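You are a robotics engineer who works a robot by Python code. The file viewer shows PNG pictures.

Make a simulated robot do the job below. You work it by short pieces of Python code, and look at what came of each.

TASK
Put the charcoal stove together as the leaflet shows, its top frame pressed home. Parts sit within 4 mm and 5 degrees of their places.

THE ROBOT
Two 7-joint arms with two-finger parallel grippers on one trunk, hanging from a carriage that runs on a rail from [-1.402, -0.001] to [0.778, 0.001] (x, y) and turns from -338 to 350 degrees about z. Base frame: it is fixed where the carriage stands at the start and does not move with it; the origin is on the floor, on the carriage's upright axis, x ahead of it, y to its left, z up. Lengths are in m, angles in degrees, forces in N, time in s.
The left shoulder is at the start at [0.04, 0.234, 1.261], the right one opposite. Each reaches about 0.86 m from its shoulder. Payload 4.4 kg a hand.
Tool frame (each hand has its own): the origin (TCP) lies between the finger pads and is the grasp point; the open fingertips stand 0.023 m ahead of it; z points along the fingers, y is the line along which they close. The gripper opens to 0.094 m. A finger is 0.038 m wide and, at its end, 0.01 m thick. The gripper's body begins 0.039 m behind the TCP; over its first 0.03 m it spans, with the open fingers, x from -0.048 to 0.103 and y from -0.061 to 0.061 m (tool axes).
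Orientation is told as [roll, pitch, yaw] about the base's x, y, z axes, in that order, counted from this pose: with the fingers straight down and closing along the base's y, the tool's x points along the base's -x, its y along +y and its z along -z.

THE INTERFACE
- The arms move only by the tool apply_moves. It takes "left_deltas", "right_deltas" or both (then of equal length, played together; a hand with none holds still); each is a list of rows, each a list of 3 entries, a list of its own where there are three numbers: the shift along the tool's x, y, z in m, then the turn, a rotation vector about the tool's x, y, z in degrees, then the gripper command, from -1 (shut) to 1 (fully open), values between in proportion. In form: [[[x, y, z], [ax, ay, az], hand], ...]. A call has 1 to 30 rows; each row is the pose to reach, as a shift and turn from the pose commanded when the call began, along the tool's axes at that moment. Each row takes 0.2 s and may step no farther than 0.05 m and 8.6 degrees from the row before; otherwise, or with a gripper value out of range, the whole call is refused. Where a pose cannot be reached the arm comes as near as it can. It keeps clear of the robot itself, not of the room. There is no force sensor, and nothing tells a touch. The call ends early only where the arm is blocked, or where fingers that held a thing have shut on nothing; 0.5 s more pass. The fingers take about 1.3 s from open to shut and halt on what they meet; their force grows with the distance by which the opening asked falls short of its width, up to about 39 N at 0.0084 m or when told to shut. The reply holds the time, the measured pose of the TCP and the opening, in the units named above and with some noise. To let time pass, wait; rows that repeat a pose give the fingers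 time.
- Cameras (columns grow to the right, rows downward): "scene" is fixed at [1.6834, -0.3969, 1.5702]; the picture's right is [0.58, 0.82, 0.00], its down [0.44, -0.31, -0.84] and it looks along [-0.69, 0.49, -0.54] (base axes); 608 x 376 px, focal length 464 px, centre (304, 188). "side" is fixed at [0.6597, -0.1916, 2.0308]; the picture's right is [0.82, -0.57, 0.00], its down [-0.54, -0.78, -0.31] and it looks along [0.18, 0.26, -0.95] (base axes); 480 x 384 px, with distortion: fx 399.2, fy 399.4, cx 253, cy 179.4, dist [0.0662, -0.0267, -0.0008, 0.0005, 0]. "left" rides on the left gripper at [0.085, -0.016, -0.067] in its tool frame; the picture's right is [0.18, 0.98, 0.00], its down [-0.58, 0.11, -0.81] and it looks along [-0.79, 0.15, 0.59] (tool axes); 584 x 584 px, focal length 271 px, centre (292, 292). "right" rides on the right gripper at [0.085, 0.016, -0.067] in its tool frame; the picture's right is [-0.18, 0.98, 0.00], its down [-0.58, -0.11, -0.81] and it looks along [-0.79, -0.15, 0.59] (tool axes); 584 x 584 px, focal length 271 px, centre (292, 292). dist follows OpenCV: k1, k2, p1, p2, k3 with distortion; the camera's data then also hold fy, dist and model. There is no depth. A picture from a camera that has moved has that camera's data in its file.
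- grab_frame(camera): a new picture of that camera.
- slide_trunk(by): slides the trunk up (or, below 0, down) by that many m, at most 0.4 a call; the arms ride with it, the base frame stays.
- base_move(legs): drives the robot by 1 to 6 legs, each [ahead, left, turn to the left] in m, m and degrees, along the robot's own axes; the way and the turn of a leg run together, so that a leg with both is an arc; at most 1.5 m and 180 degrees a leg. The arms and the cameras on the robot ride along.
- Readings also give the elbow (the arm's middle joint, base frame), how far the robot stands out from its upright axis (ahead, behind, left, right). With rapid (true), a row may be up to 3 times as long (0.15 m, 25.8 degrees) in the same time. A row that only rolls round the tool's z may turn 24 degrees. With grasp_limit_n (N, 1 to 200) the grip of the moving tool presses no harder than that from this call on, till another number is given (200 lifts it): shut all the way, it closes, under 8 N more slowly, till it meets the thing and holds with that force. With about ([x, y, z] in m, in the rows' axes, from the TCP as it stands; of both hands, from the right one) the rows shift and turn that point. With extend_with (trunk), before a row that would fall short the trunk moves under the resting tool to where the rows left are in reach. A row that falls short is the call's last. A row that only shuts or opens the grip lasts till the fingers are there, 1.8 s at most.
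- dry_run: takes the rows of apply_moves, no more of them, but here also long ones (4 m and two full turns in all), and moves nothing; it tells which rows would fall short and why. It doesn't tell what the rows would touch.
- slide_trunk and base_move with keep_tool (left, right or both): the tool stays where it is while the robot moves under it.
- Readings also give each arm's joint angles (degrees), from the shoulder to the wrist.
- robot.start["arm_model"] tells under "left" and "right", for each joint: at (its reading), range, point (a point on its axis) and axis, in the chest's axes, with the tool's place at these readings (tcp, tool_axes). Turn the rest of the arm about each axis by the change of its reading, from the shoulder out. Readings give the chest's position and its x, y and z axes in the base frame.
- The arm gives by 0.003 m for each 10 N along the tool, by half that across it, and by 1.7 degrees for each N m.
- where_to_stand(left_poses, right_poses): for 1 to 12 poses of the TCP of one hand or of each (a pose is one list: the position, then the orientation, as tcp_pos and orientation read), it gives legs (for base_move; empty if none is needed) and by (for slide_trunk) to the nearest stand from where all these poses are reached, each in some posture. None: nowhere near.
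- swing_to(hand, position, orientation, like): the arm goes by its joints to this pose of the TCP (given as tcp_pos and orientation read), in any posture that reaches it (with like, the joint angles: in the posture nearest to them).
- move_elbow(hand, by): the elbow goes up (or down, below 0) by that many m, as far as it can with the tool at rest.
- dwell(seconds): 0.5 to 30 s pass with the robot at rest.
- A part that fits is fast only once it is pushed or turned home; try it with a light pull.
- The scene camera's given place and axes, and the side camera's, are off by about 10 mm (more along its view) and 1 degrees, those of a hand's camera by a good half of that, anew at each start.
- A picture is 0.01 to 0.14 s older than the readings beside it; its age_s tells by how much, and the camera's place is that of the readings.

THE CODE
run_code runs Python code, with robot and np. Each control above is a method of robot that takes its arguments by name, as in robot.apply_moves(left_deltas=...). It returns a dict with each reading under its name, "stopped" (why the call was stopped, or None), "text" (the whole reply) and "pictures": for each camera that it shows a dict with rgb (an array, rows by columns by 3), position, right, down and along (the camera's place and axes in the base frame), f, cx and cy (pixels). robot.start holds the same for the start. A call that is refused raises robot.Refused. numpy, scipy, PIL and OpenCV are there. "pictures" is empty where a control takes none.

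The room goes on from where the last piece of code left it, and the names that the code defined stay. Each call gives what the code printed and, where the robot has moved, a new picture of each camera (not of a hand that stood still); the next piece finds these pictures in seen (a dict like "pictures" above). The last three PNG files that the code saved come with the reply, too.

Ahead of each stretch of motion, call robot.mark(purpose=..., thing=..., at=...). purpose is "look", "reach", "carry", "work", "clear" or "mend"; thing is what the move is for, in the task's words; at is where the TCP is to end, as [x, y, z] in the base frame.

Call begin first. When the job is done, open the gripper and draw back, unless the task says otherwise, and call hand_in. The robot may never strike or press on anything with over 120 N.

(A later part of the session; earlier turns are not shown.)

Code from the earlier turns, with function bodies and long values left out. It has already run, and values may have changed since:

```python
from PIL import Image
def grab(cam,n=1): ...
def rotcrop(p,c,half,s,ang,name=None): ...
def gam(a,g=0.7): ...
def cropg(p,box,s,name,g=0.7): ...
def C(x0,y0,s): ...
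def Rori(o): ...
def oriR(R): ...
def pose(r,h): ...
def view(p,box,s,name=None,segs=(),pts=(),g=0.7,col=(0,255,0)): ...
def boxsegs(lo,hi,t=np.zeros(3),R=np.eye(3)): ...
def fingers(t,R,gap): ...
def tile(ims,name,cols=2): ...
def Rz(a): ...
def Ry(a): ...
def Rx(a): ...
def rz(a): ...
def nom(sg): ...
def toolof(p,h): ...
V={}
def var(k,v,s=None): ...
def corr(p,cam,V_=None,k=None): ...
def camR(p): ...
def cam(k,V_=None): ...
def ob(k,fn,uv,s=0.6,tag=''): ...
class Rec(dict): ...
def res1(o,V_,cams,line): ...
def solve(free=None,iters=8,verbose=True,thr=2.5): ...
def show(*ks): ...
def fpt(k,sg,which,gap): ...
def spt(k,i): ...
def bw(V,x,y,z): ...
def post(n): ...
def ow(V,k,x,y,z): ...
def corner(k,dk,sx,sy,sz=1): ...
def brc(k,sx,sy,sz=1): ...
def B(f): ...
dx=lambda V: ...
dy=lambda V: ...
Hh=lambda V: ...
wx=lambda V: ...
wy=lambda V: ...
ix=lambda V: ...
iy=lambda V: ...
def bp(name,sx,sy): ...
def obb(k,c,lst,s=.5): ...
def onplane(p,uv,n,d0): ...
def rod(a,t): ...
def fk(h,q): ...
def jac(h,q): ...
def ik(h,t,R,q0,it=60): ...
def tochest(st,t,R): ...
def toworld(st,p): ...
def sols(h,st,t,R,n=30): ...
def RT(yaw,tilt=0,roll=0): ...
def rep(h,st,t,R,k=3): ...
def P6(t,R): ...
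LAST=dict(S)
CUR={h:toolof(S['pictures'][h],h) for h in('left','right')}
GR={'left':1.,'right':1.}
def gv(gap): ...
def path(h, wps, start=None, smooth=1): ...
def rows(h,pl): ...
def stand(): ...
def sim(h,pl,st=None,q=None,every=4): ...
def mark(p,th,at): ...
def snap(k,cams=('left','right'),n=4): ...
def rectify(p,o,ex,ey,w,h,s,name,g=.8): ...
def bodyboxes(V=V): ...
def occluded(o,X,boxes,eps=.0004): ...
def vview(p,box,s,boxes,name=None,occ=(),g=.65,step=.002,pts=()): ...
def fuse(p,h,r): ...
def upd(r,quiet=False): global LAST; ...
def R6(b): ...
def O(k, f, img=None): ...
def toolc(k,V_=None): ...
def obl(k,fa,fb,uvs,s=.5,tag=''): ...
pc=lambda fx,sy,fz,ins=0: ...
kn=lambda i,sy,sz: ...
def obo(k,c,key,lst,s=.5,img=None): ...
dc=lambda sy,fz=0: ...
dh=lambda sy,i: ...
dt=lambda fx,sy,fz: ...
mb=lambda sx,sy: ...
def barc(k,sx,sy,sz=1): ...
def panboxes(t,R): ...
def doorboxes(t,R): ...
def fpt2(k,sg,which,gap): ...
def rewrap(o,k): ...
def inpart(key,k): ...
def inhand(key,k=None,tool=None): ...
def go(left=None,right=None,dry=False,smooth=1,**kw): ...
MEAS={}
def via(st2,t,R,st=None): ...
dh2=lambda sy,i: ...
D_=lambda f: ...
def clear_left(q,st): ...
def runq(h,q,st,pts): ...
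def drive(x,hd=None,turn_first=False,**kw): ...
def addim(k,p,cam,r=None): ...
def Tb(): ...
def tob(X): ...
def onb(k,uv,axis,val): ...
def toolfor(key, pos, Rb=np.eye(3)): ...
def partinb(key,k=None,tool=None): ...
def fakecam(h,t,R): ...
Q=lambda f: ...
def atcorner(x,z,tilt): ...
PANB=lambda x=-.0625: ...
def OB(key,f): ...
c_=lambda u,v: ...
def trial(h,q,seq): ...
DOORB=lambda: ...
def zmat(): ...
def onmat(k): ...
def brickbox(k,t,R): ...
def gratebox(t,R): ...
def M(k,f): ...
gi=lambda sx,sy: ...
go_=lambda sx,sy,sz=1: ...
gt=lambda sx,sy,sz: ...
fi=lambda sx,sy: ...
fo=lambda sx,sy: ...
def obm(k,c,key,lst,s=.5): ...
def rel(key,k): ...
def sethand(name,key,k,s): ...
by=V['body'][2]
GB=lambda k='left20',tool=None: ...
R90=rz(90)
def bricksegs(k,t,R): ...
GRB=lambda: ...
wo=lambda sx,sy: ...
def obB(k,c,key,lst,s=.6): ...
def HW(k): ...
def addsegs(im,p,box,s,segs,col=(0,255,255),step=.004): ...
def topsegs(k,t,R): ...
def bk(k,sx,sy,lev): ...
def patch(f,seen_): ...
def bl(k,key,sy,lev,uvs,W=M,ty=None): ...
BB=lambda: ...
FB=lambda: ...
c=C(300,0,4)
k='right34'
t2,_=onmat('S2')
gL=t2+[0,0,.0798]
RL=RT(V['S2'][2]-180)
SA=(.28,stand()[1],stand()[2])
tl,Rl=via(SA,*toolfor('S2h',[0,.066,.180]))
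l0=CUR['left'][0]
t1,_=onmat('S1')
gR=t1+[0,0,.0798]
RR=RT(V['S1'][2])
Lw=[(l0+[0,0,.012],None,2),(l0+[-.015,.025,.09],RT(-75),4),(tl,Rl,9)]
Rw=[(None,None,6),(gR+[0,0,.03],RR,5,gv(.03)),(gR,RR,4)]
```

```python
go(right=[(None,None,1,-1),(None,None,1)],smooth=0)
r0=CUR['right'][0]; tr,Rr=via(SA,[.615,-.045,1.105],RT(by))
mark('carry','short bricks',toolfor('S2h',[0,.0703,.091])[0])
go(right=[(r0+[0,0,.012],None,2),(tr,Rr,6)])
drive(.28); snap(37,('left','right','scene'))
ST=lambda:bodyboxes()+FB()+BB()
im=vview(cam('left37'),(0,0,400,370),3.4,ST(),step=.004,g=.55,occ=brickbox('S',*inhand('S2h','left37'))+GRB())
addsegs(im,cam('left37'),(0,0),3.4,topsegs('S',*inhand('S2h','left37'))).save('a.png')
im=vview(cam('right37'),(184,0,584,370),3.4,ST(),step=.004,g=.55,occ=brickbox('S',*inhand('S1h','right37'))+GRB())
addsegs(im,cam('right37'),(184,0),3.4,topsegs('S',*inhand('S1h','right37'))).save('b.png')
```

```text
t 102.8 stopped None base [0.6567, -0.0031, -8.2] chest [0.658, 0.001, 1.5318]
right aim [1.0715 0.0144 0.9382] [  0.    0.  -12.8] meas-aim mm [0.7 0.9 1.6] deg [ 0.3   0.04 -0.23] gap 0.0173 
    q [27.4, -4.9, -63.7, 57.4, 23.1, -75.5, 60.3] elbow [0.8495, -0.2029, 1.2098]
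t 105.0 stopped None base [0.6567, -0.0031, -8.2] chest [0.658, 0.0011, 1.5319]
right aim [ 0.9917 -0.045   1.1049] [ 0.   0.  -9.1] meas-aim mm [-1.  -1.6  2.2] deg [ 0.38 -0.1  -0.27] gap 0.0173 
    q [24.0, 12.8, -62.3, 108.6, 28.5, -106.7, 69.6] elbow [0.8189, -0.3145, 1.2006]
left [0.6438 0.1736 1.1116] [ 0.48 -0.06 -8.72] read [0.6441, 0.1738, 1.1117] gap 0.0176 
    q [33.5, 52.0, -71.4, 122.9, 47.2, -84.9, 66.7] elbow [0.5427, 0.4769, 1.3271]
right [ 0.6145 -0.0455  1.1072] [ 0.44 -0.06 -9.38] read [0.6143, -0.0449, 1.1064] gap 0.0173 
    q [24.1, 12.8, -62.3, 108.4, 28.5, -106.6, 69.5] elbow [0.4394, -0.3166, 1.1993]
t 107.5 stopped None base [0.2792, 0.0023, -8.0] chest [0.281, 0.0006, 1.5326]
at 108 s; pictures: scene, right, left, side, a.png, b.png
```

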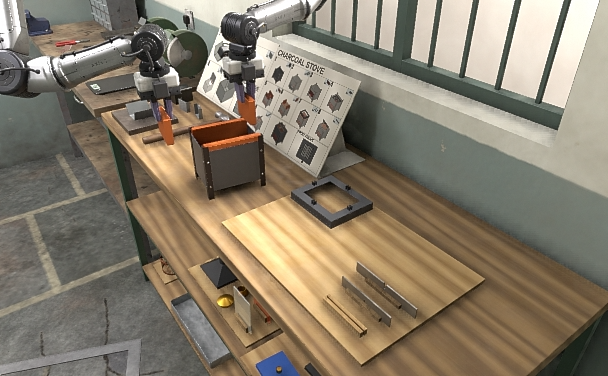

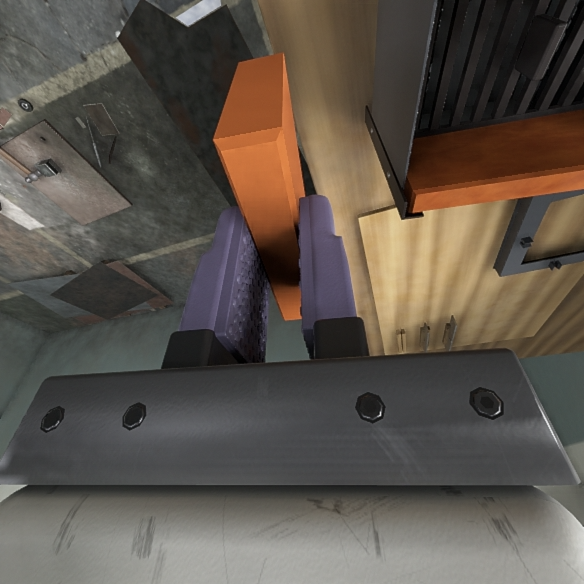

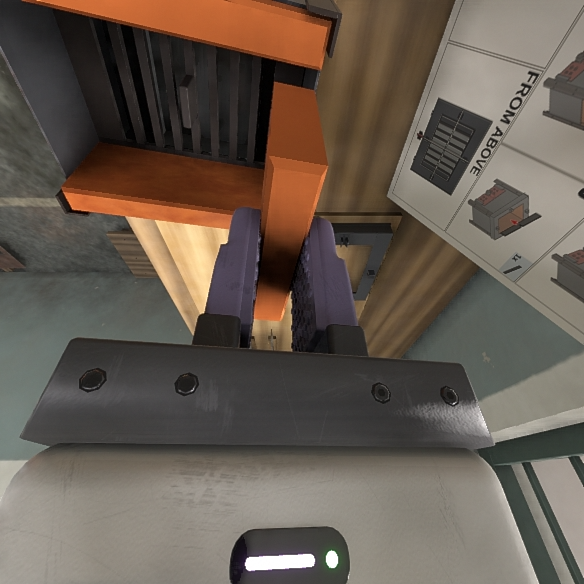

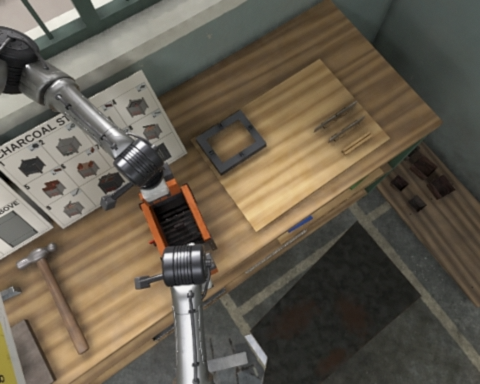

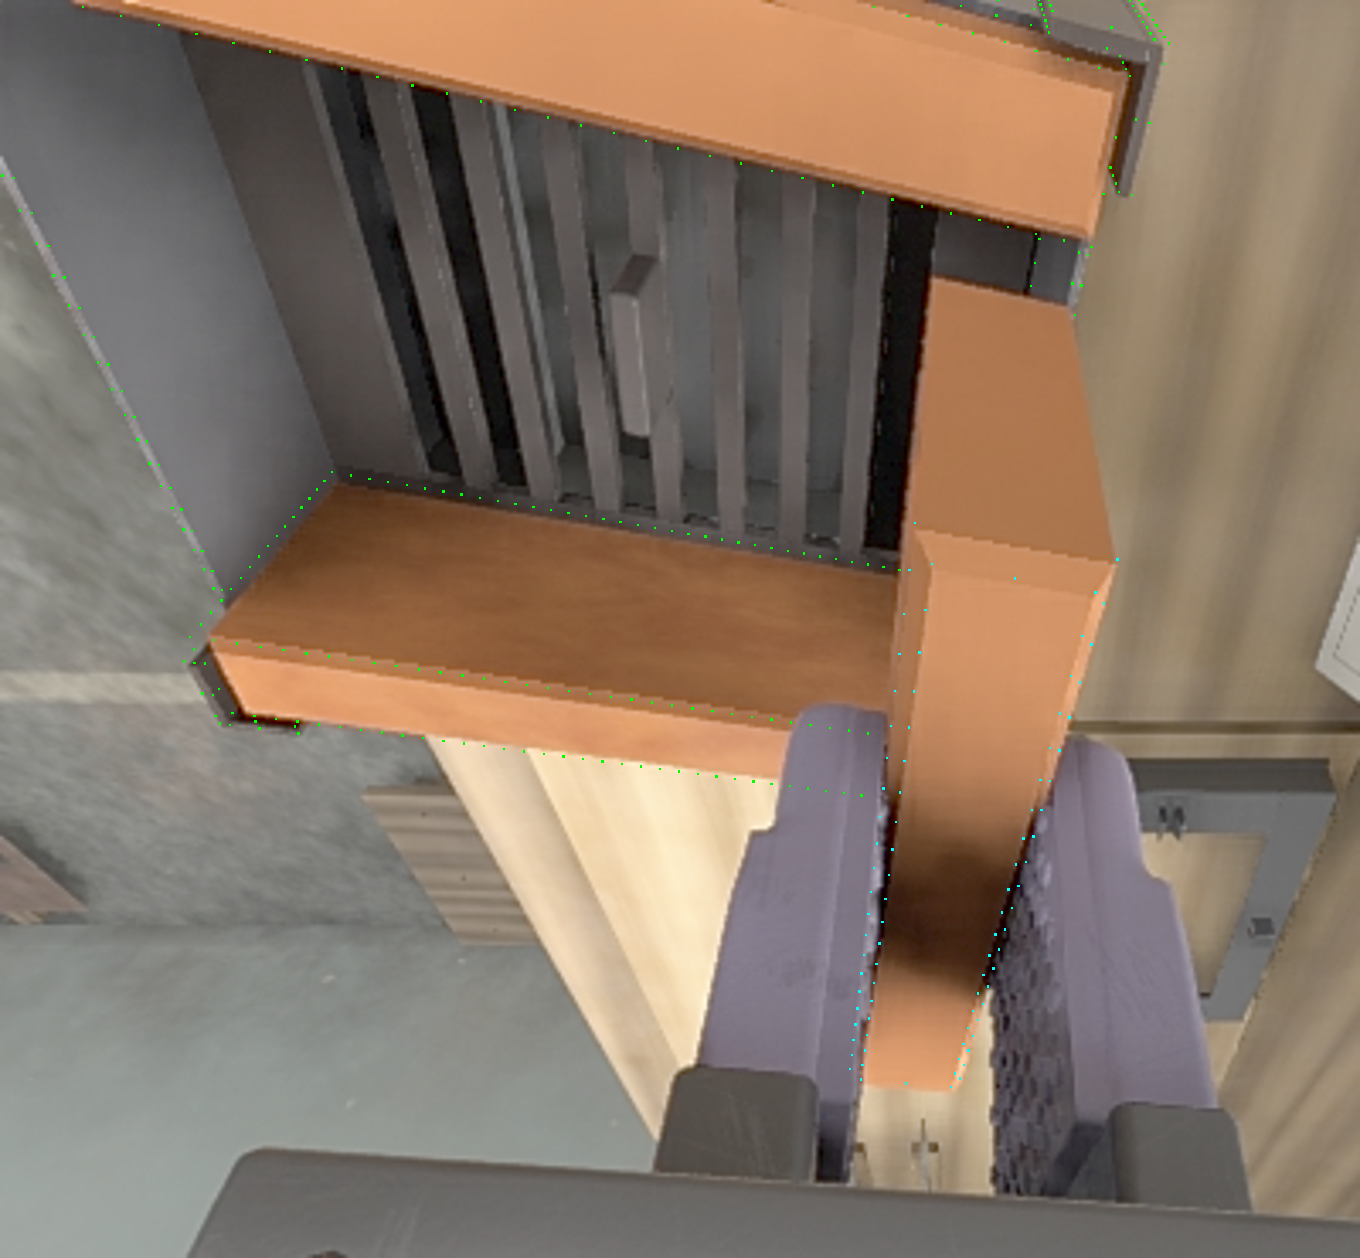

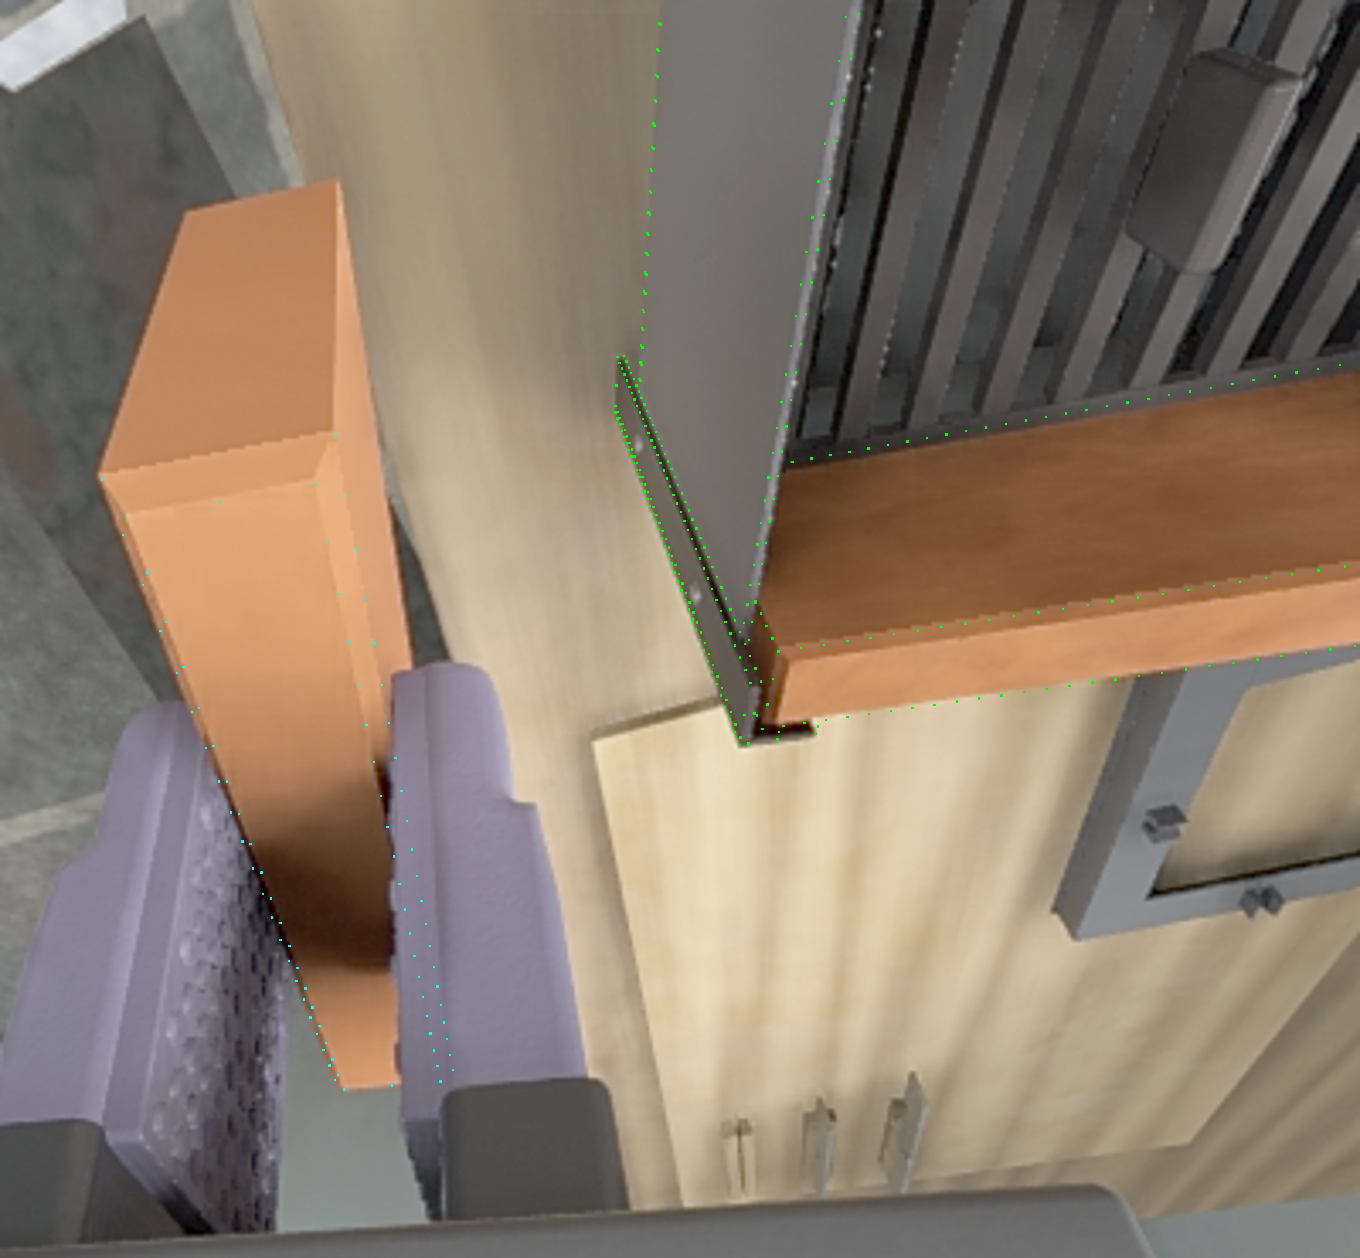

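```python
c=C(0,0,3.4); k='left37'
obb(k,c,[('pt',-1,1,(1164,45)),('pty',-1,1,(1049,20)),('ptx',-1,1,(1130,197)),('pt',1,-1,(222,728)),('ptx',1,-1,(187,667)),('pty',1,-1,(299,736))],.6)
Lb=lambda *a:bk('L',*a); Sb=lambda *a:bk('S',*a)
obB(k,c,'Fb',[(Lb(1,1,3),(1113,93)),(Lb(1,1,2),(1127,71)),(Lb(1,-1,3),(1086,230)),(Lb(1,-1,2),(1093,241))]); bl(k,'Fb',-1,3,[c(120,0)],OB,'L'); bl(k,'Fb',-1,2,[c(73,4)],OB,'L')
obB(k,c,'Bb',[(Lb(-1,1,1),(334,482)),(Lb(-1,1,2),(211,636)),(Lb(-1,1,3),(213,651)),(Lb(-1,-1,3),(246,714))])
for sy,lev,p in [(1,1,(895,577)),(1,2,(795,720)),(1,3,(790,735)),(-1,3,(776,781))]: bl(k,'Bb',sy,lev,[c(*p)],OB,'L')
obo(k,c,'S2h',[(Sb(-1,-1,1),(932,277)),(Sb(-1,1,1),(1071,308)),(Sb(-1,-1,2),(915,529)),(Sb(-1,1,2),(1116,565)),(Sb(-1,-1,3),(932,569)),(Sb(-1,1,3),(1094,596)),(Sb(1,-1,3),(863,1086)),(Sb(1,1,3),(952,1092))],.5,k)
c=C(184,0,3.4); k='right37'
obb(k,c,[('pt',1,-1,(738,749)),('pty',1,-1,(818,739)),('pb',1,-1,(613,407)),('pbx',1,-1,(619,358)),('ry0',1,-1,(638,444)),('ry1',1,-1,(696,595))],.6); ob(k,corner('mat','matd',-1,-1),c(592,743),.6,'m')
obB(k,c,'Bb',[(Lb(-1,1,2),(779,648)),(Lb(-1,1,3),(791,659)),(Lb(-1,-1,3),(775,725))])
for sy,lev,p in [(1,3,(1358,576)),(-1,3,(1358,643)),(1,1,(1358,373)),(1,1,(787,473))]: bl(k,'Bb',sy,lev,[c(*p)],OB,'L')
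obo(k,c,'S1h',[(Sb(-1,-1,1),(185,212)),(Sb(-1,1,1),(340,179)),(Sb(-1,-1,2),(98,473)),(Sb(-1,1,2),(333,432)),(Sb(-1,-1,3),(125,516)),(Sb(-1,1,3),(312,480)),(Sb(1,-1,3),(345,1091))],.5,k)
solve(thr=4.1); show('Fb','Bb','brd','S2h','S1h','i_left37','i_right37'); print(partinb('S2h','left37'))
xm=(V['Fb'][0]+V['Bb'][0])/2-.0001; print('gap centre',xm)
CUR['left']=toolc('left37'); CUR['right']=toolc('right37')
go([(*toolfor('S2h',[xm,.067,.166]),2),(*toolfor('S2h',[xm,.067,.150]),3)]); snap(38,('left',))
def placed(key,ty): t,R=Tb(); return brickbox(ty,t+R@V[key][:3],R@R6(V[key]))
ST=lambda:bodyboxes()+placed('Fb','L')+placed('Bb','L')
im=vview(cam('left38'),(0,0,400,370),3.4,bodyboxes(),step=.004,g=.55,occ=brickbox('S',*inhand('S2h','left38'))+GRB()+ST())
addsegs(im,cam('left38'),(0,0),3.4,topsegs('S',*inhand('S2h','left38'))+topsegs('L',*placed('Fb','L')[0][2:])+topsegs('L',*placed('Bb','L')[0][2:])).save('a.png')
```

```text
rms 0.79 1563
  big left10 ob-1,-1 [ 1.7 -0.5]
Fb [-0.0551  0.0007  0.0908 -0.4478  0.0309 90.0031] +- [0.0002 0.0002 0.0003 0.1636 0.0462 0.0628]
Bb [ 0.0559  0.0009  0.0908  0.0202 -0.0074 90.0272] +- [0.0002 0.0002 0.0004 0.1578 0.0481 0.1012]
brd [0.079  0.0455 0.0091 0.0691] +- [0.0001 0.0002 0.     0.0002]
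S2h [ 0.0003 -0.     -0.0794 -0.152  -0.0271  0.2233] +- [0.0003 0.0002 0.0004 0.1332 0.1282 0.1331]
S1h [-0.0006 -0.0006 -0.0797 -0.5191  0.2175  0.139 ] +- [0.0003 0.0002 0.0004 0.1323 0.1186 0.1556]
i_left37 [ 0.0004 -0.0002 -0.0003  0.0062 -0.1124  0.0938] +- [0.0004 0.0004 0.0004 0.0897 0.0739 0.0722]
i_right37 [ 0.0002 -0.0008  0.0005 -0.0324 -0.005  -0.0215] +- [0.0005 0.0004 0.0007 0.0804 0.085  0.0782]
(array([-0.0003,  0.0659,  0.1818]), array([ 0.3393, -0.0793,  0.4005]))
gap centre 0.00025658012905224677
t 109.1 stopped None base [0.2787, 0.0022, -8.0] chest [0.2804, -0.0007, 1.5332]
left aim [0.6443 0.1752 1.0799] [ 0.2  0.  -9.3] meas-aim mm [-0.9  0.6  0.8] deg [0.02 0.17 0.14] gap 0.0176 
    q [31.4, 50.8, -72.4, 118.5, 45.0, -81.0, 64.5] elbow [0.5321, 0.4756, 1.317]
at 109 s; pictures: scene, left, side, a.png
```

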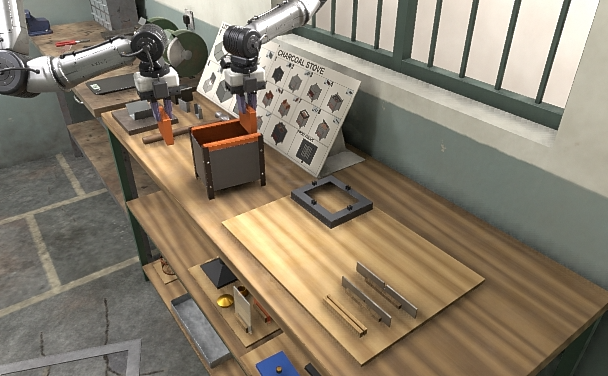

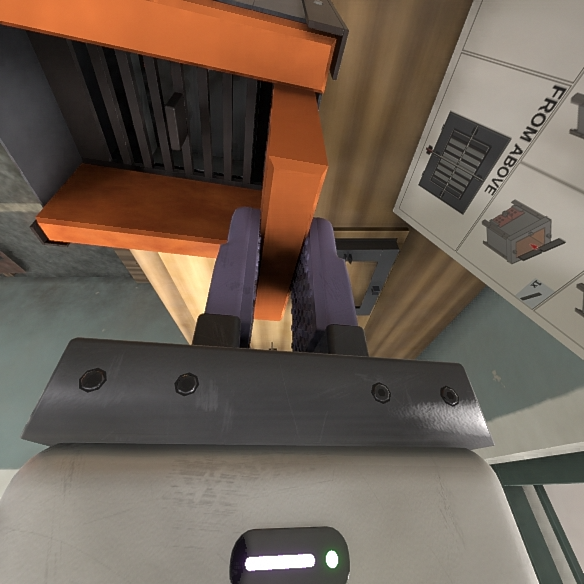

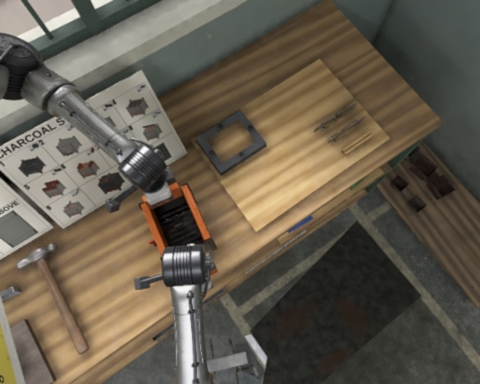

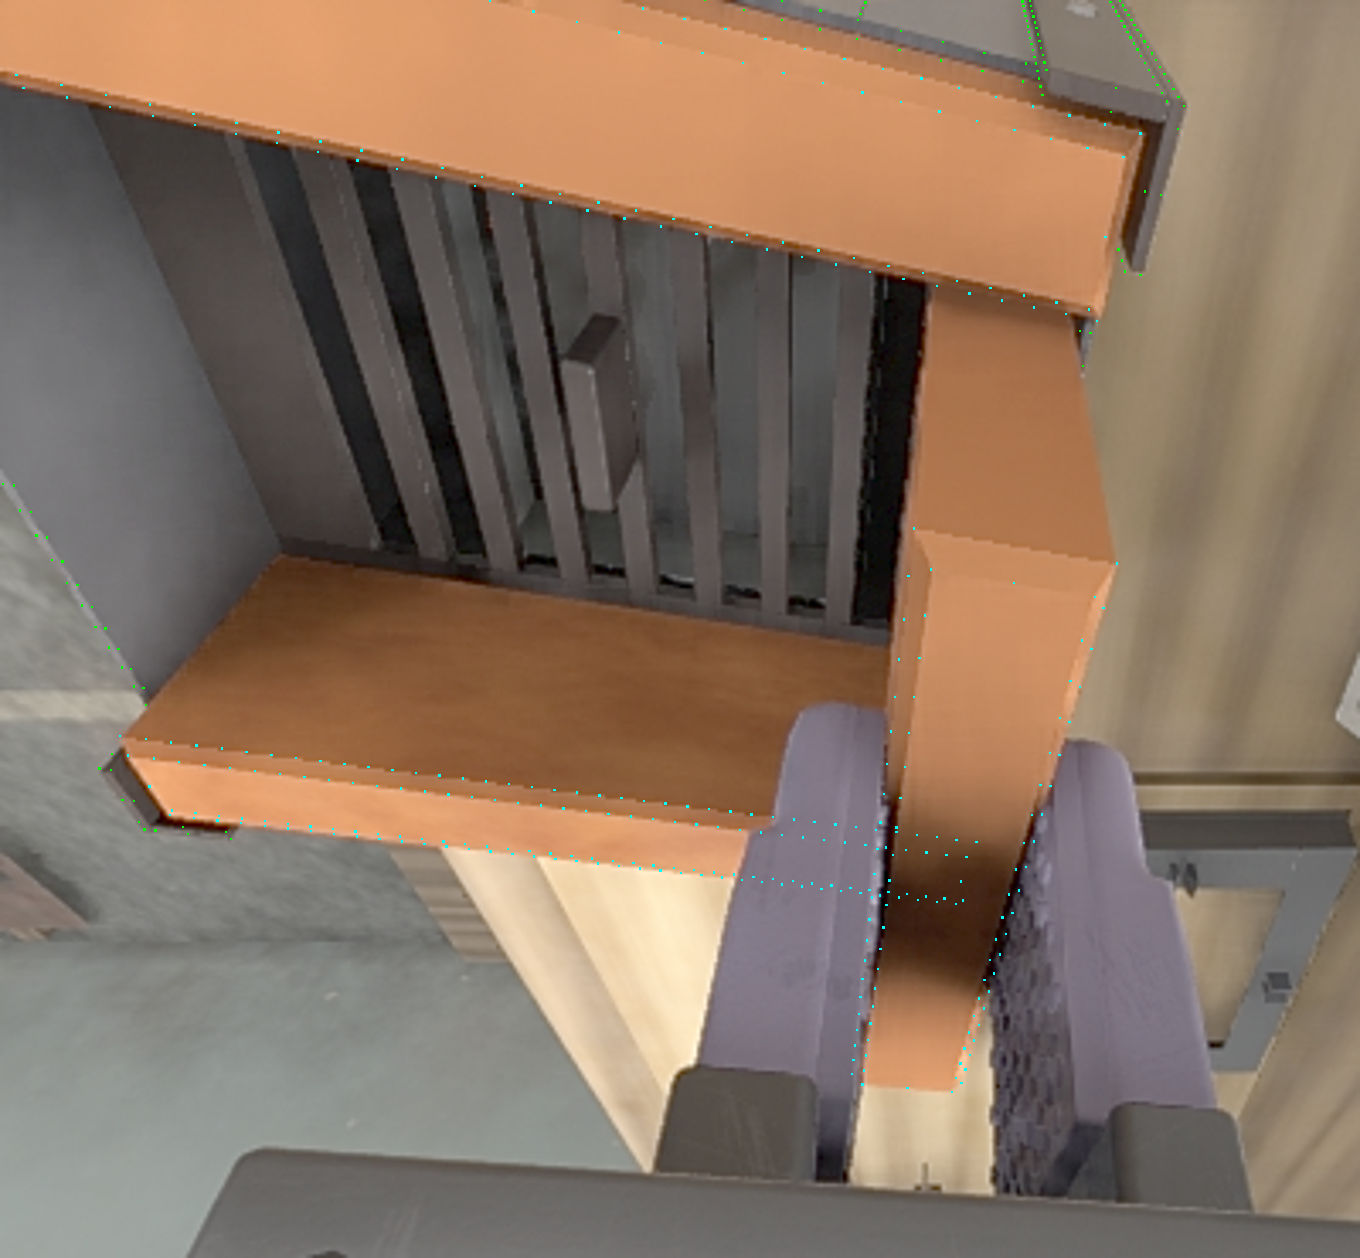

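```python
c=C(0,0,3.4); k='left38'
obb(k,c,[('pt',-1,1,(1186,100)),('pty',-1,1,(1052,70)),('ptx',-1,1,(1145,274)),('pt',1,-1,(143,830)),('ptx',1,-1,(99,768)),('pty',1,-1,(230,837))],.6)
obB(k,c,'Fb',[(Lb(1,1,3),(1123,156)),(Lb(1,1,2),(1141,129)),(Lb(1,-1,2),(1101,320))]); bl(k,'Fb',-1,2,[c(0,81)],OB,'L')
obB(k,c,'Bb',[(Lb(-1,1,1),(280,554)),(Lb(-1,1,2),(122,735)),(Lb(-1,1,3),(126,753)),(Lb(-1,-1,3),(170,818))]); bl(k,'Bb',1,1,[c(888,648)],OB,'L')
solve(free=['i_left38'],verbose=False); print(partinb('S2h','left38'))
CUR['left']=toolc('left38')
go([(*toolfor('S2h',[xm,.0675,.104]),4),(*toolfor('S2h',[xm,.0700,.095]),2),(*toolfor('S2h',[xm,.0702,.0910]),2)]); snap(39,('left',))
def inb(key): t,R=Tb(); return t+R@V[key][:3],R@R6(V[key])
im=vview(cam('left39'),(0,0,440,370),3.2,bodyboxes(),step=.004,g=.55,occ=brickbox('S',*inhand('S2h','left39'))+GRB()+ST())
addsegs(im,cam('left39'),(0,0),3.2,topsegs('S',*inhand('S2h','left39'))+topsegs('L',*inb('Fb'))+topsegs('L',*inb('Bb'))).save('a.png')
```

```text
(array([-0.0007,  0.0673,  0.1506]), array([-0.0144,  0.1608,  0.1406]))
t 111.4 stopped None base [0.2787, 0.0022, -8.0] chest [0.2804, -0.0008, 1.5332]
left aim [0.6448 0.1783 1.0209] [ 0.2  0.  -9.3] meas-aim mm [-0.2  0.2 -1.4] deg [-0.06  0.16  0.16] gap 0.0176 
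    q [28.0, 47.7, -73.8, 109.2, 41.2, -74.3, 61.5] elbow [0.5223, 0.4618, 1.2921]
at 111 s; pictures: scene, left, side, a.png
```

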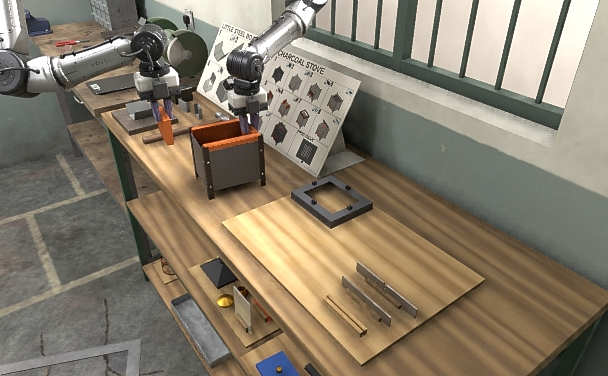

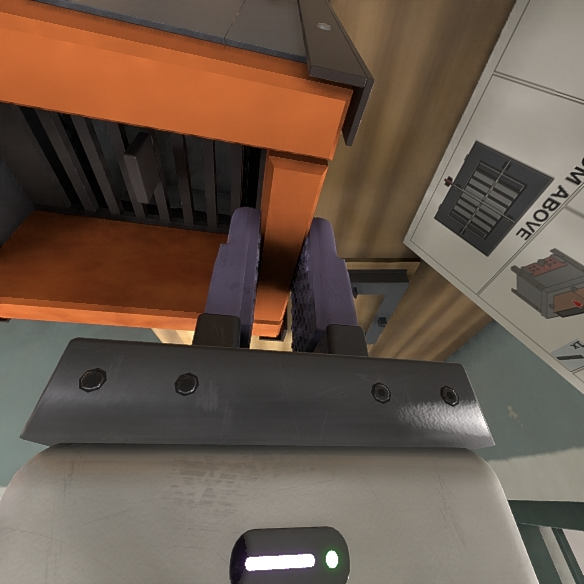

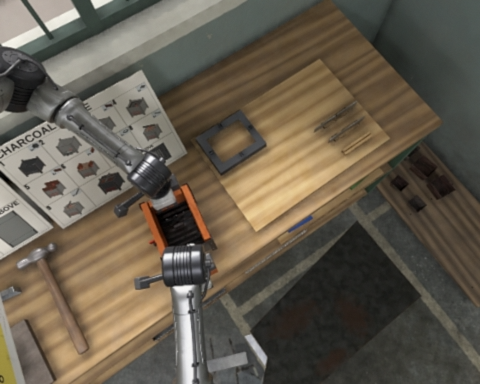

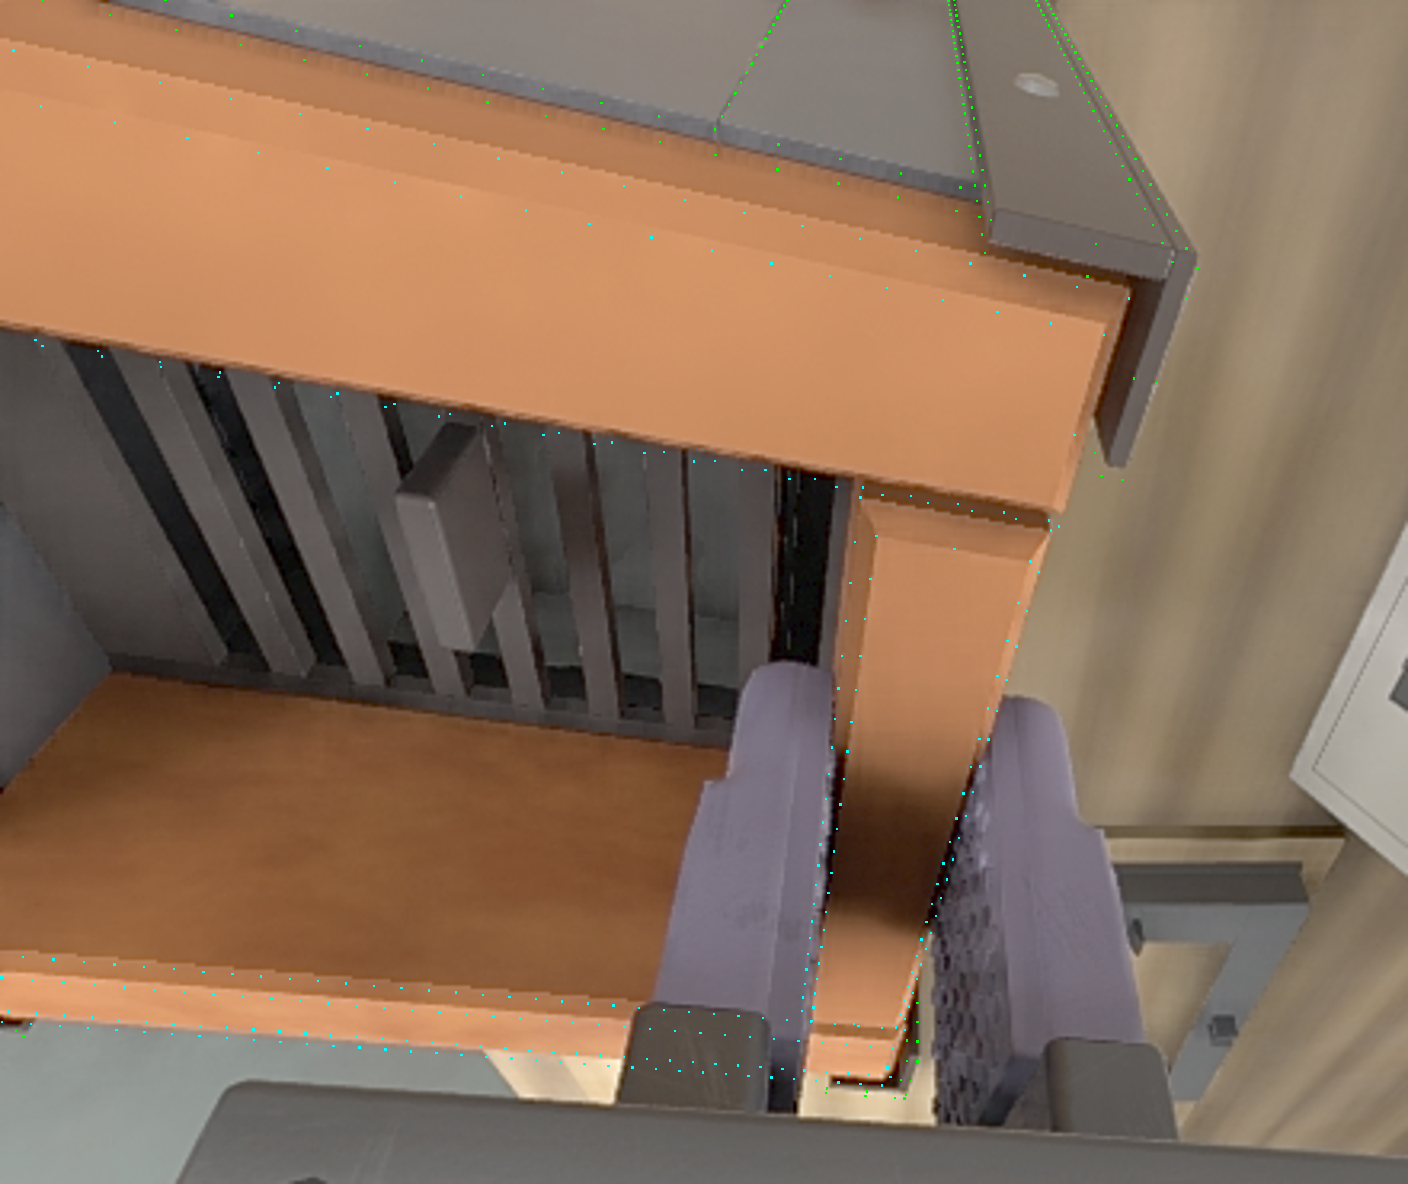

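```python
import inspect
print(CUR)
print(stand())
```

```text
{'left': (array([0.6448, 0.1783, 1.0209]), array([[-0.9869,  0.1611, -0.0001],
       [ 0.1611,  0.9869,  0.0027],
       [ 0.0005,  0.0027, -1.    ]])), 'right': (array([ 0.6146, -0.0452,  1.1063]), array([[-0.9866,  0.1628,  0.0027],
       [ 0.1629,  0.9866,  0.0069],
       [-0.0016,  0.0073, -1.    ]]))}
(0.2787, -8.0, 1.5332)
at 111 s; pictures: none, as the robot has not moved
```

```python
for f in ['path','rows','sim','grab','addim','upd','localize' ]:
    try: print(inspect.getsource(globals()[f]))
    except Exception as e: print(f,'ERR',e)
for c in ('scene','side','right'):
    p=grab(c,2); Image.fromarray(gam(p['rgb'],.75)).resize((p['rgb'].shape[1]*2,p['rgb'].shape[0]*2),Image.BICUBIC).save(c+'.png')
print(LAST['text'])
print(GR)
```

```text
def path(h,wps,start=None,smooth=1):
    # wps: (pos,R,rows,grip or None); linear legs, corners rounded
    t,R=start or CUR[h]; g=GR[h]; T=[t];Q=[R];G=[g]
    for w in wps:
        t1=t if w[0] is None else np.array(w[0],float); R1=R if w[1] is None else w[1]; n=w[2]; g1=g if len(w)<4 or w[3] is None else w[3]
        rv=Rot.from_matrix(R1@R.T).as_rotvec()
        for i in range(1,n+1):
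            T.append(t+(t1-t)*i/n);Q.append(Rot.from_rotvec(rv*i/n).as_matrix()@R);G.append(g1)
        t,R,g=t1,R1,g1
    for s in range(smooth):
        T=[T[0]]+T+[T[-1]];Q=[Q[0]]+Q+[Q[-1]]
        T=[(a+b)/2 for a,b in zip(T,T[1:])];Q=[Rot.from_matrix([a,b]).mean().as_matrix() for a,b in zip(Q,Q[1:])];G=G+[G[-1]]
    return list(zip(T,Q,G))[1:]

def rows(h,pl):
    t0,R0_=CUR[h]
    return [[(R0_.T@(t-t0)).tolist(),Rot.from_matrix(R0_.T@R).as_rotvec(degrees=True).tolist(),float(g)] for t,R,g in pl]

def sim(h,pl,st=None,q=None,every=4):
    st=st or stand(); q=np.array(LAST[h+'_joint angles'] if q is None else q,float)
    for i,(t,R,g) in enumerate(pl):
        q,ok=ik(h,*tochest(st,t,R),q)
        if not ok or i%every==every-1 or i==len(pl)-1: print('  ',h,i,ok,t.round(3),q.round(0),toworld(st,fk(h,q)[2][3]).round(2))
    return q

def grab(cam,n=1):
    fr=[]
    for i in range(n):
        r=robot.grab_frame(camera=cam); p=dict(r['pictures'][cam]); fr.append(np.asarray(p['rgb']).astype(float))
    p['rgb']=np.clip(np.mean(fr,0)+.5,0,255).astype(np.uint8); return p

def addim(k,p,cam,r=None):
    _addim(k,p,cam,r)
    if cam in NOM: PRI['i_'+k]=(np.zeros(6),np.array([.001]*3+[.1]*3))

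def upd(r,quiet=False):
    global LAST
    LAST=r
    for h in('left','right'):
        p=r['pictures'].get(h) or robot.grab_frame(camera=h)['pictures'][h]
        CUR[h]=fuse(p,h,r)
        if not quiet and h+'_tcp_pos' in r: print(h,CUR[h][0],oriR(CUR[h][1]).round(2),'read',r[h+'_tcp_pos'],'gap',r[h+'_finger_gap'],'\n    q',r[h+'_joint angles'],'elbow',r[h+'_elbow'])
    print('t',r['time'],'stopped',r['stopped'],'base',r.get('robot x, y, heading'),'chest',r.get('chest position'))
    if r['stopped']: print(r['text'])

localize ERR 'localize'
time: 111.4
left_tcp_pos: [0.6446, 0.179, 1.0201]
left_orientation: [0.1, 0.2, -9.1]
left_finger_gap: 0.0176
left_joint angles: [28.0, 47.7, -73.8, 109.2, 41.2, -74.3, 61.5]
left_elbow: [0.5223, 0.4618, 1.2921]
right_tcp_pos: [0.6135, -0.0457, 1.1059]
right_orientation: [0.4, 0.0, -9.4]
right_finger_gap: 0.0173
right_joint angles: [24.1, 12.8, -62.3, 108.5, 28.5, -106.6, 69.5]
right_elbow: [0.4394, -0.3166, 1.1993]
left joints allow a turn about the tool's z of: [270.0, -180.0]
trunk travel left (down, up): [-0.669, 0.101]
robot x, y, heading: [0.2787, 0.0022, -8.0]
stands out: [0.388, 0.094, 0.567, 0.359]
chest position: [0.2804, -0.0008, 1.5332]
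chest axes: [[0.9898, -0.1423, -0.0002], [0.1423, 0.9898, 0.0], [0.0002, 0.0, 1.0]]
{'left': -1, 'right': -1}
at 111 s; pictures: scene.png, side.png, right.png
```

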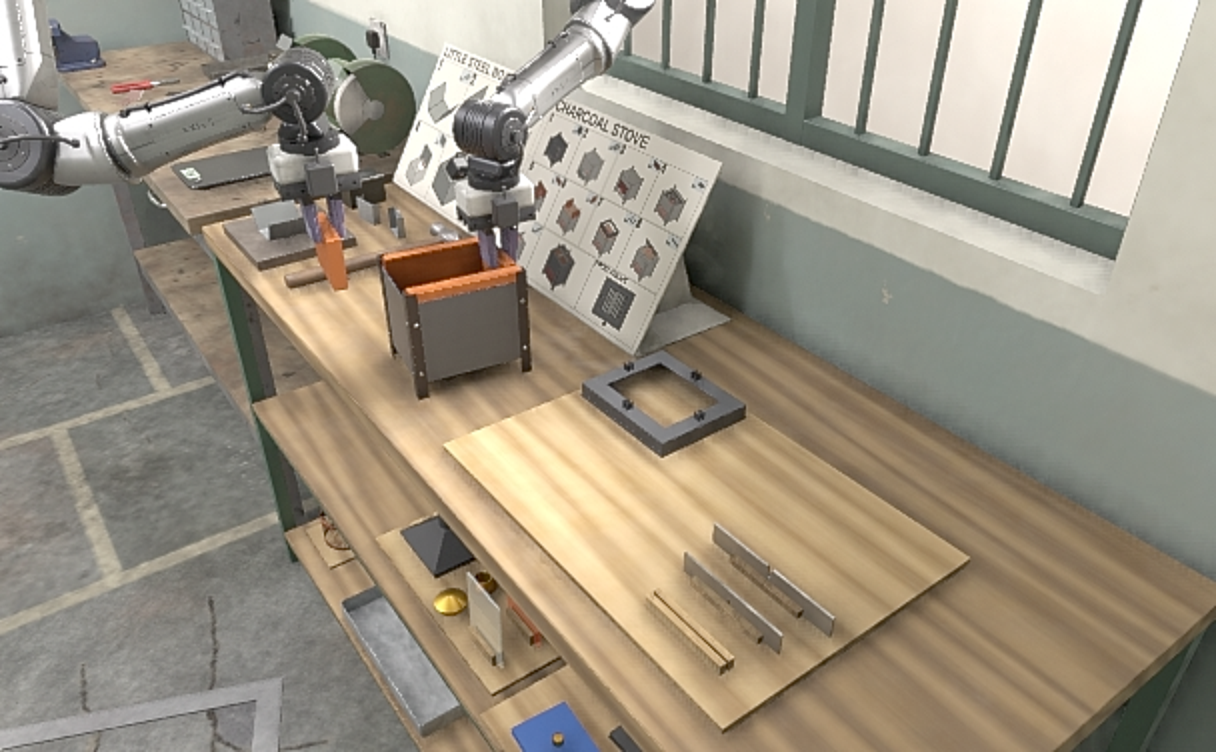

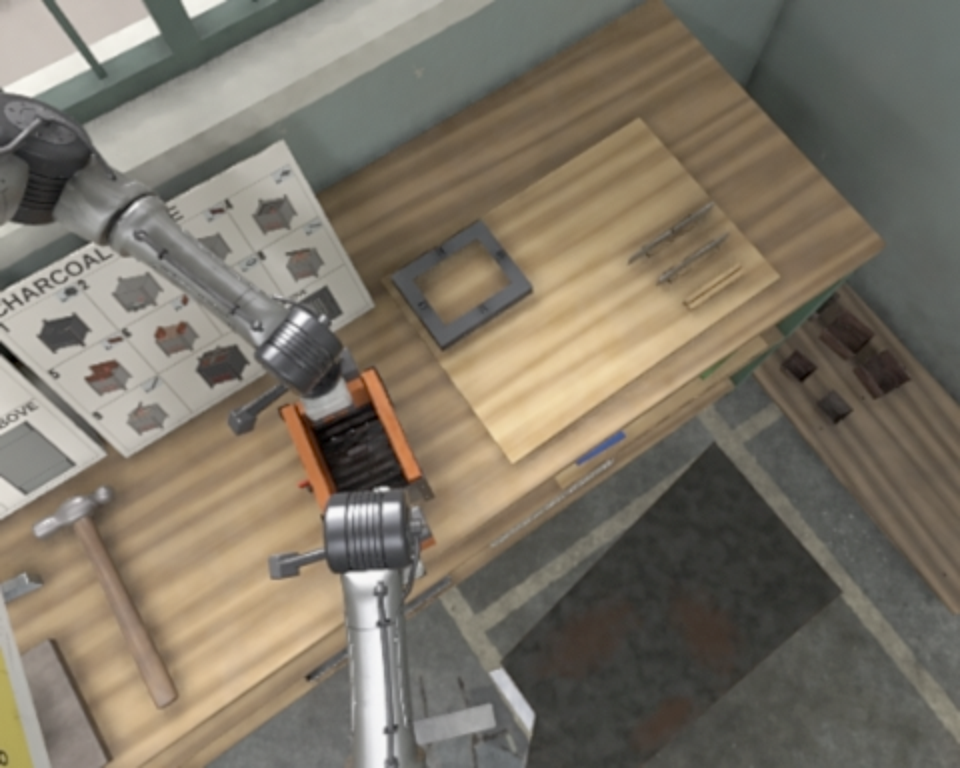

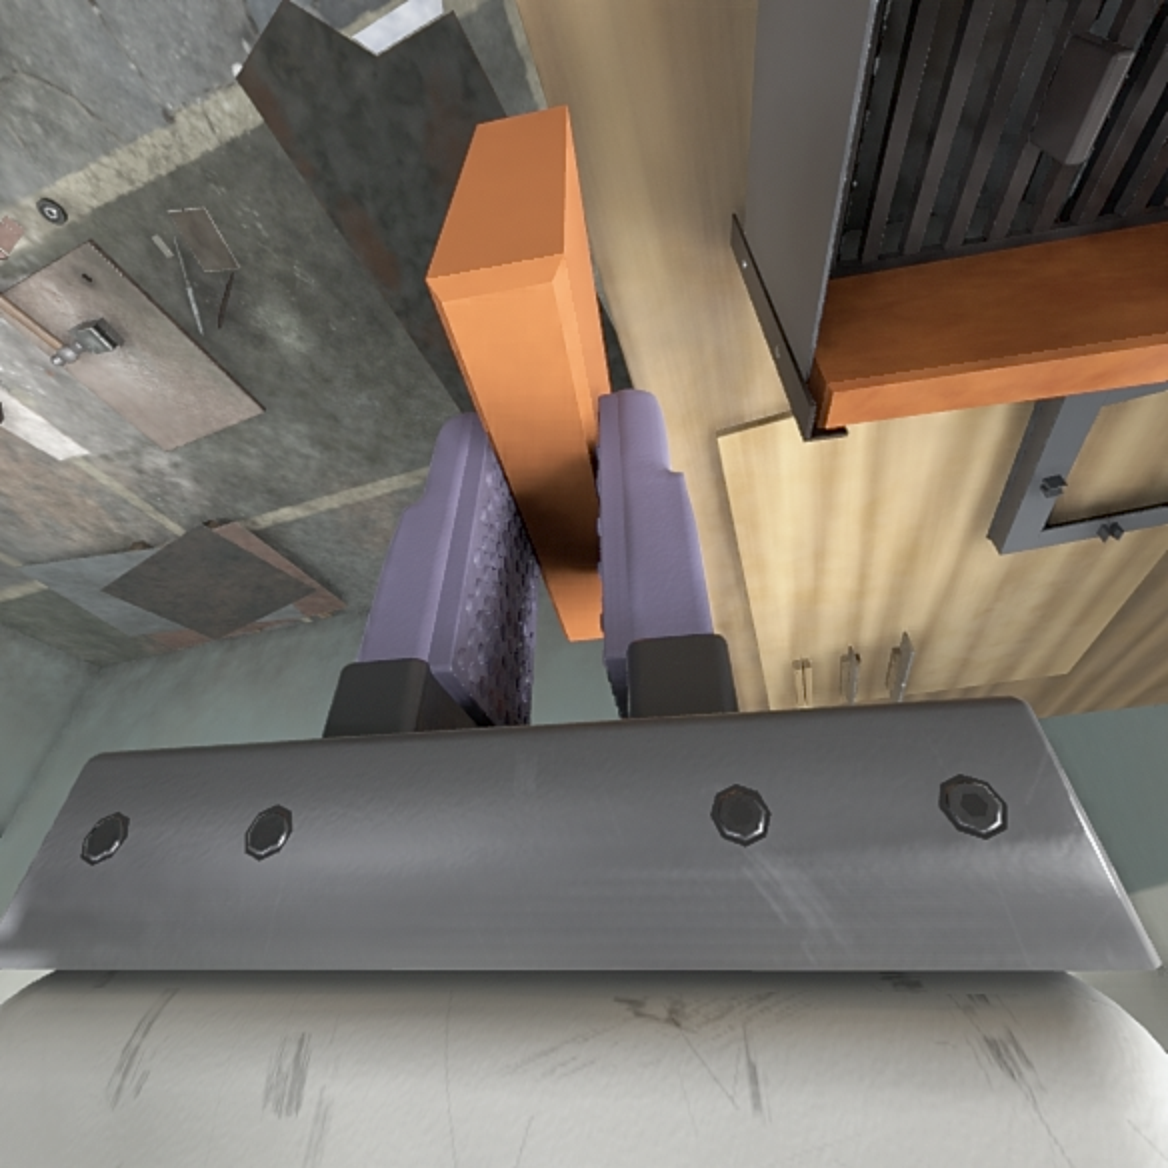

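```python
xm=0.00026
tb,Rb_=Tb()
fg=onmat('fr')[0]+onmat('fr')[1]@np.array([0,-0.0581,0.0204+0.023-0.011])
print('frame grasp',fg)
pl_=bw(V,-0.0581,0,0.160+0.0015+0.012); print('place',pl_)
for x in (.33,.36,.38,.40):
    st2=(x,-8.,stand()[2])
    print('x',x)
    q=np.array(LAST['left_joint angles'],float)
    for t,R in [(fg+[0,0,.15],RT(.66)),(fg+[0,0,.07],RT(.66)),(fg,RT(.66)),(fg+[0,0,.1],RT(-10)),(fg+[-.1,-.05,.2],RT(-40)),(fg+[-.2,-.08,.2],RT(-70)),(pl_+[0,0,.05],RT(-99)),(pl_,RT(-99))]:
        q,ok=ik('left',*tochest(st2,t,R),q); print('  ',ok,np.round(t,3),q.round(0),toworld(st2,fk('left',q)[2][3]).round(2))
print([ (j['range']) for j in robot.start['arm_model']['left']['joints']] if 'joints' in robot.start['arm_model']['left'] else robot.start['arm_model']['left'])
```

```text
frame grasp [0.9046 0.2092 0.8907]
place [0.5765 0.1183 1.024 ]
x 0.33
   True [0.905 0.209 1.041] [ 45.  37. -68.  73.  58. -73.  43.] [0.66 0.39 1.32]
   True [0.905 0.209 0.961] [ 42.  29. -69.  56.  57. -63.  35.] [0.66 0.35 1.29]
   True [0.905 0.209 0.891] [ 41.  16. -68.  27.  61. -52.  20.] [0.66 0.27 1.27]
   True [0.905 0.209 0.991] [ 44.  33. -71.  63.  59. -66.  29.] [0.66 0.37 1.3 ]
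   True [0.805 0.159 1.091] [ 46.  44. -76. 101.  56. -78.  25.] [0.65 0.43 1.34]
   True [0.705 0.129 1.091] [ 44.  45. -85. 116.  49. -80.  12.] [0.64 0.44 1.33]
   True [0.576 0.118 1.074] [ 39.  44. -98. 129.  34. -83.   1.] [0.61 0.44 1.3 ]
   True [0.576 0.118 1.024] [ 36.  42. -99. 121.  31. -76.  -1.] [0.6  0.43 1.29]
x 0.36
   True [0.905 0.209 1.041] [ 42.  40. -68.  80.  56. -73.  47.] [0.67 0.41 1.31]
   True [0.905 0.209 0.961] [ 39.  33. -70.  64.  55. -64.  41.] [0.67 0.37 1.28]
   True [0.905 0.209 0.891] [ 37.  23. -70.  43.  57. -54.  31.] [0.67 0.31 1.26]
   True [0.905 0.209 0.991] [ 41.  36. -71.  71.  56. -67.  33.] [0.67 0.39 1.3 ]
   True [0.805 0.159 1.091] [ 44.  46. -77. 106.  54. -79.  28.] [0.66 0.44 1.33]
   True [0.705 0.129 1.091] [ 42.  46. -86. 121.  45. -81.  15.] [0.66 0.44 1.32]
   True [0.576 0.118 1.074] [  37.   43. -100.  131.   30.  -85.    4.] [0.63 0.43 1.29]
   True [0.576 0.118 1.024] [  34.   42. -101.  123.   27.  -78.    2.] [0.62 0.43 1.28]
x 0.38
   True [0.905 0.209 1.041] [ 40.  42. -68.  85.  55. -73.  50.] [0.68 0.42 1.31]
   True [0.905 0.209 0.961] [ 37.  35. -70.  70.  53. -64.  44.] [0.68 0.39 1.28]
   True [0.905 0.209 0.891] [ 35.  26. -70.  51.  55. -55.  36.] [0.68 0.33 1.25]
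   True [0.905 0.209 0.991] [ 39.  38. -71.  76.  55. -67.  37.] [0.68 0.4  1.3 ]
   True [0.805 0.159 1.091] [ 42.  47. -77. 110.  52. -79.  31.] [0.68 0.45 1.33]
   True [0.705 0.129 1.091] [ 40.  46. -87. 123.  43. -82.  17.] [0.67 0.45 1.32]
   True [0.576 0.118 1.074] [  35.   43. -101.  133.   27.  -86.    6.] [0.65 0.43 1.29]
   True [0.576 0.118 1.024] [  32.   41. -102.  124.   24.  -79.    4.] [0.64 0.43 1.27]
x 0.4
   True [0.905 0.209 1.041] [ 38.  43. -68.  89.  54. -74.  52.] [0.69 0.43 1.31]
   True [0.905 0.209 0.961] [ 35.  37. -70.  74.  52. -65.  47.] [0.69 0.4  1.28]
   True [0.905 0.209 0.891] [ 33.  29. -71.  57.  52. -55.  40.] [0.69 0.35 1.25]
   True [0.905 0.209 0.991] [ 38.  40. -72.  80.  53. -67.  39.] [0.7  0.42 1.3 ]
   True [0.805 0.159 1.091] [ 41.  48. -77. 113.  50. -80.  33.] [0.69 0.46 1.33]
   True [0.705 0.129 1.091] [ 39.  46. -88. 126.  41. -83.  20.] [0.68 0.45 1.32]
   True [0.576 0.118 1.074] [  33.   42. -103.  134.   24.  -87.    8.] [0.66 0.43 1.28]
   True [0.576 0.118 1.024] [  31.   41. -104.  126.   21.  -80.    7.] [0.65 0.43 1.27]
{'at': [71.68, 45.77, -53.97, 107.83, 84.07, -115.17, 56.7], 'range': [[-66.0, 170.0], [-23.0, 147.0], [-147.0, 147.0], [2.0, 144.0], [-164.0, 164.0], [-115.0, 115.0], [-172.0, 172.0]], 'point': [[0.04, 0.1614, 0.0], [0.04, 0.2343, 0.0], [0.1144, 0.3149, -0.0246], [0.311, 0.4851, -0.0703], [0.3895, 0.4222, -0.029], [0.4995, 0.2548, 0.0652], [0.4995, 0.2548, 0.0102]], 'axis': [[0.0, -1.0, 0.0], [0.3143, 0.0, 0.9493], [-0.6622, -0.7166, 0.2192], [0.1459, -0.4102, -0.9002], [-0.497, 0.7564, -0.4252], [-0.8358, -0.5491, 0.0001], [0.0001, 0.0, 1.0]], 'slides': [False, False, False, False, False, False, False], 'tcp': [0.4995, 0.2548, -0.0968], 'tool_axes': [[-1.0, 0.0, 0.0001], [0.0, 1.0, 0.0], [-0.0001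, 0.0, -1.0]]}
at 111 s; pictures: none, as the robot has not moved
```

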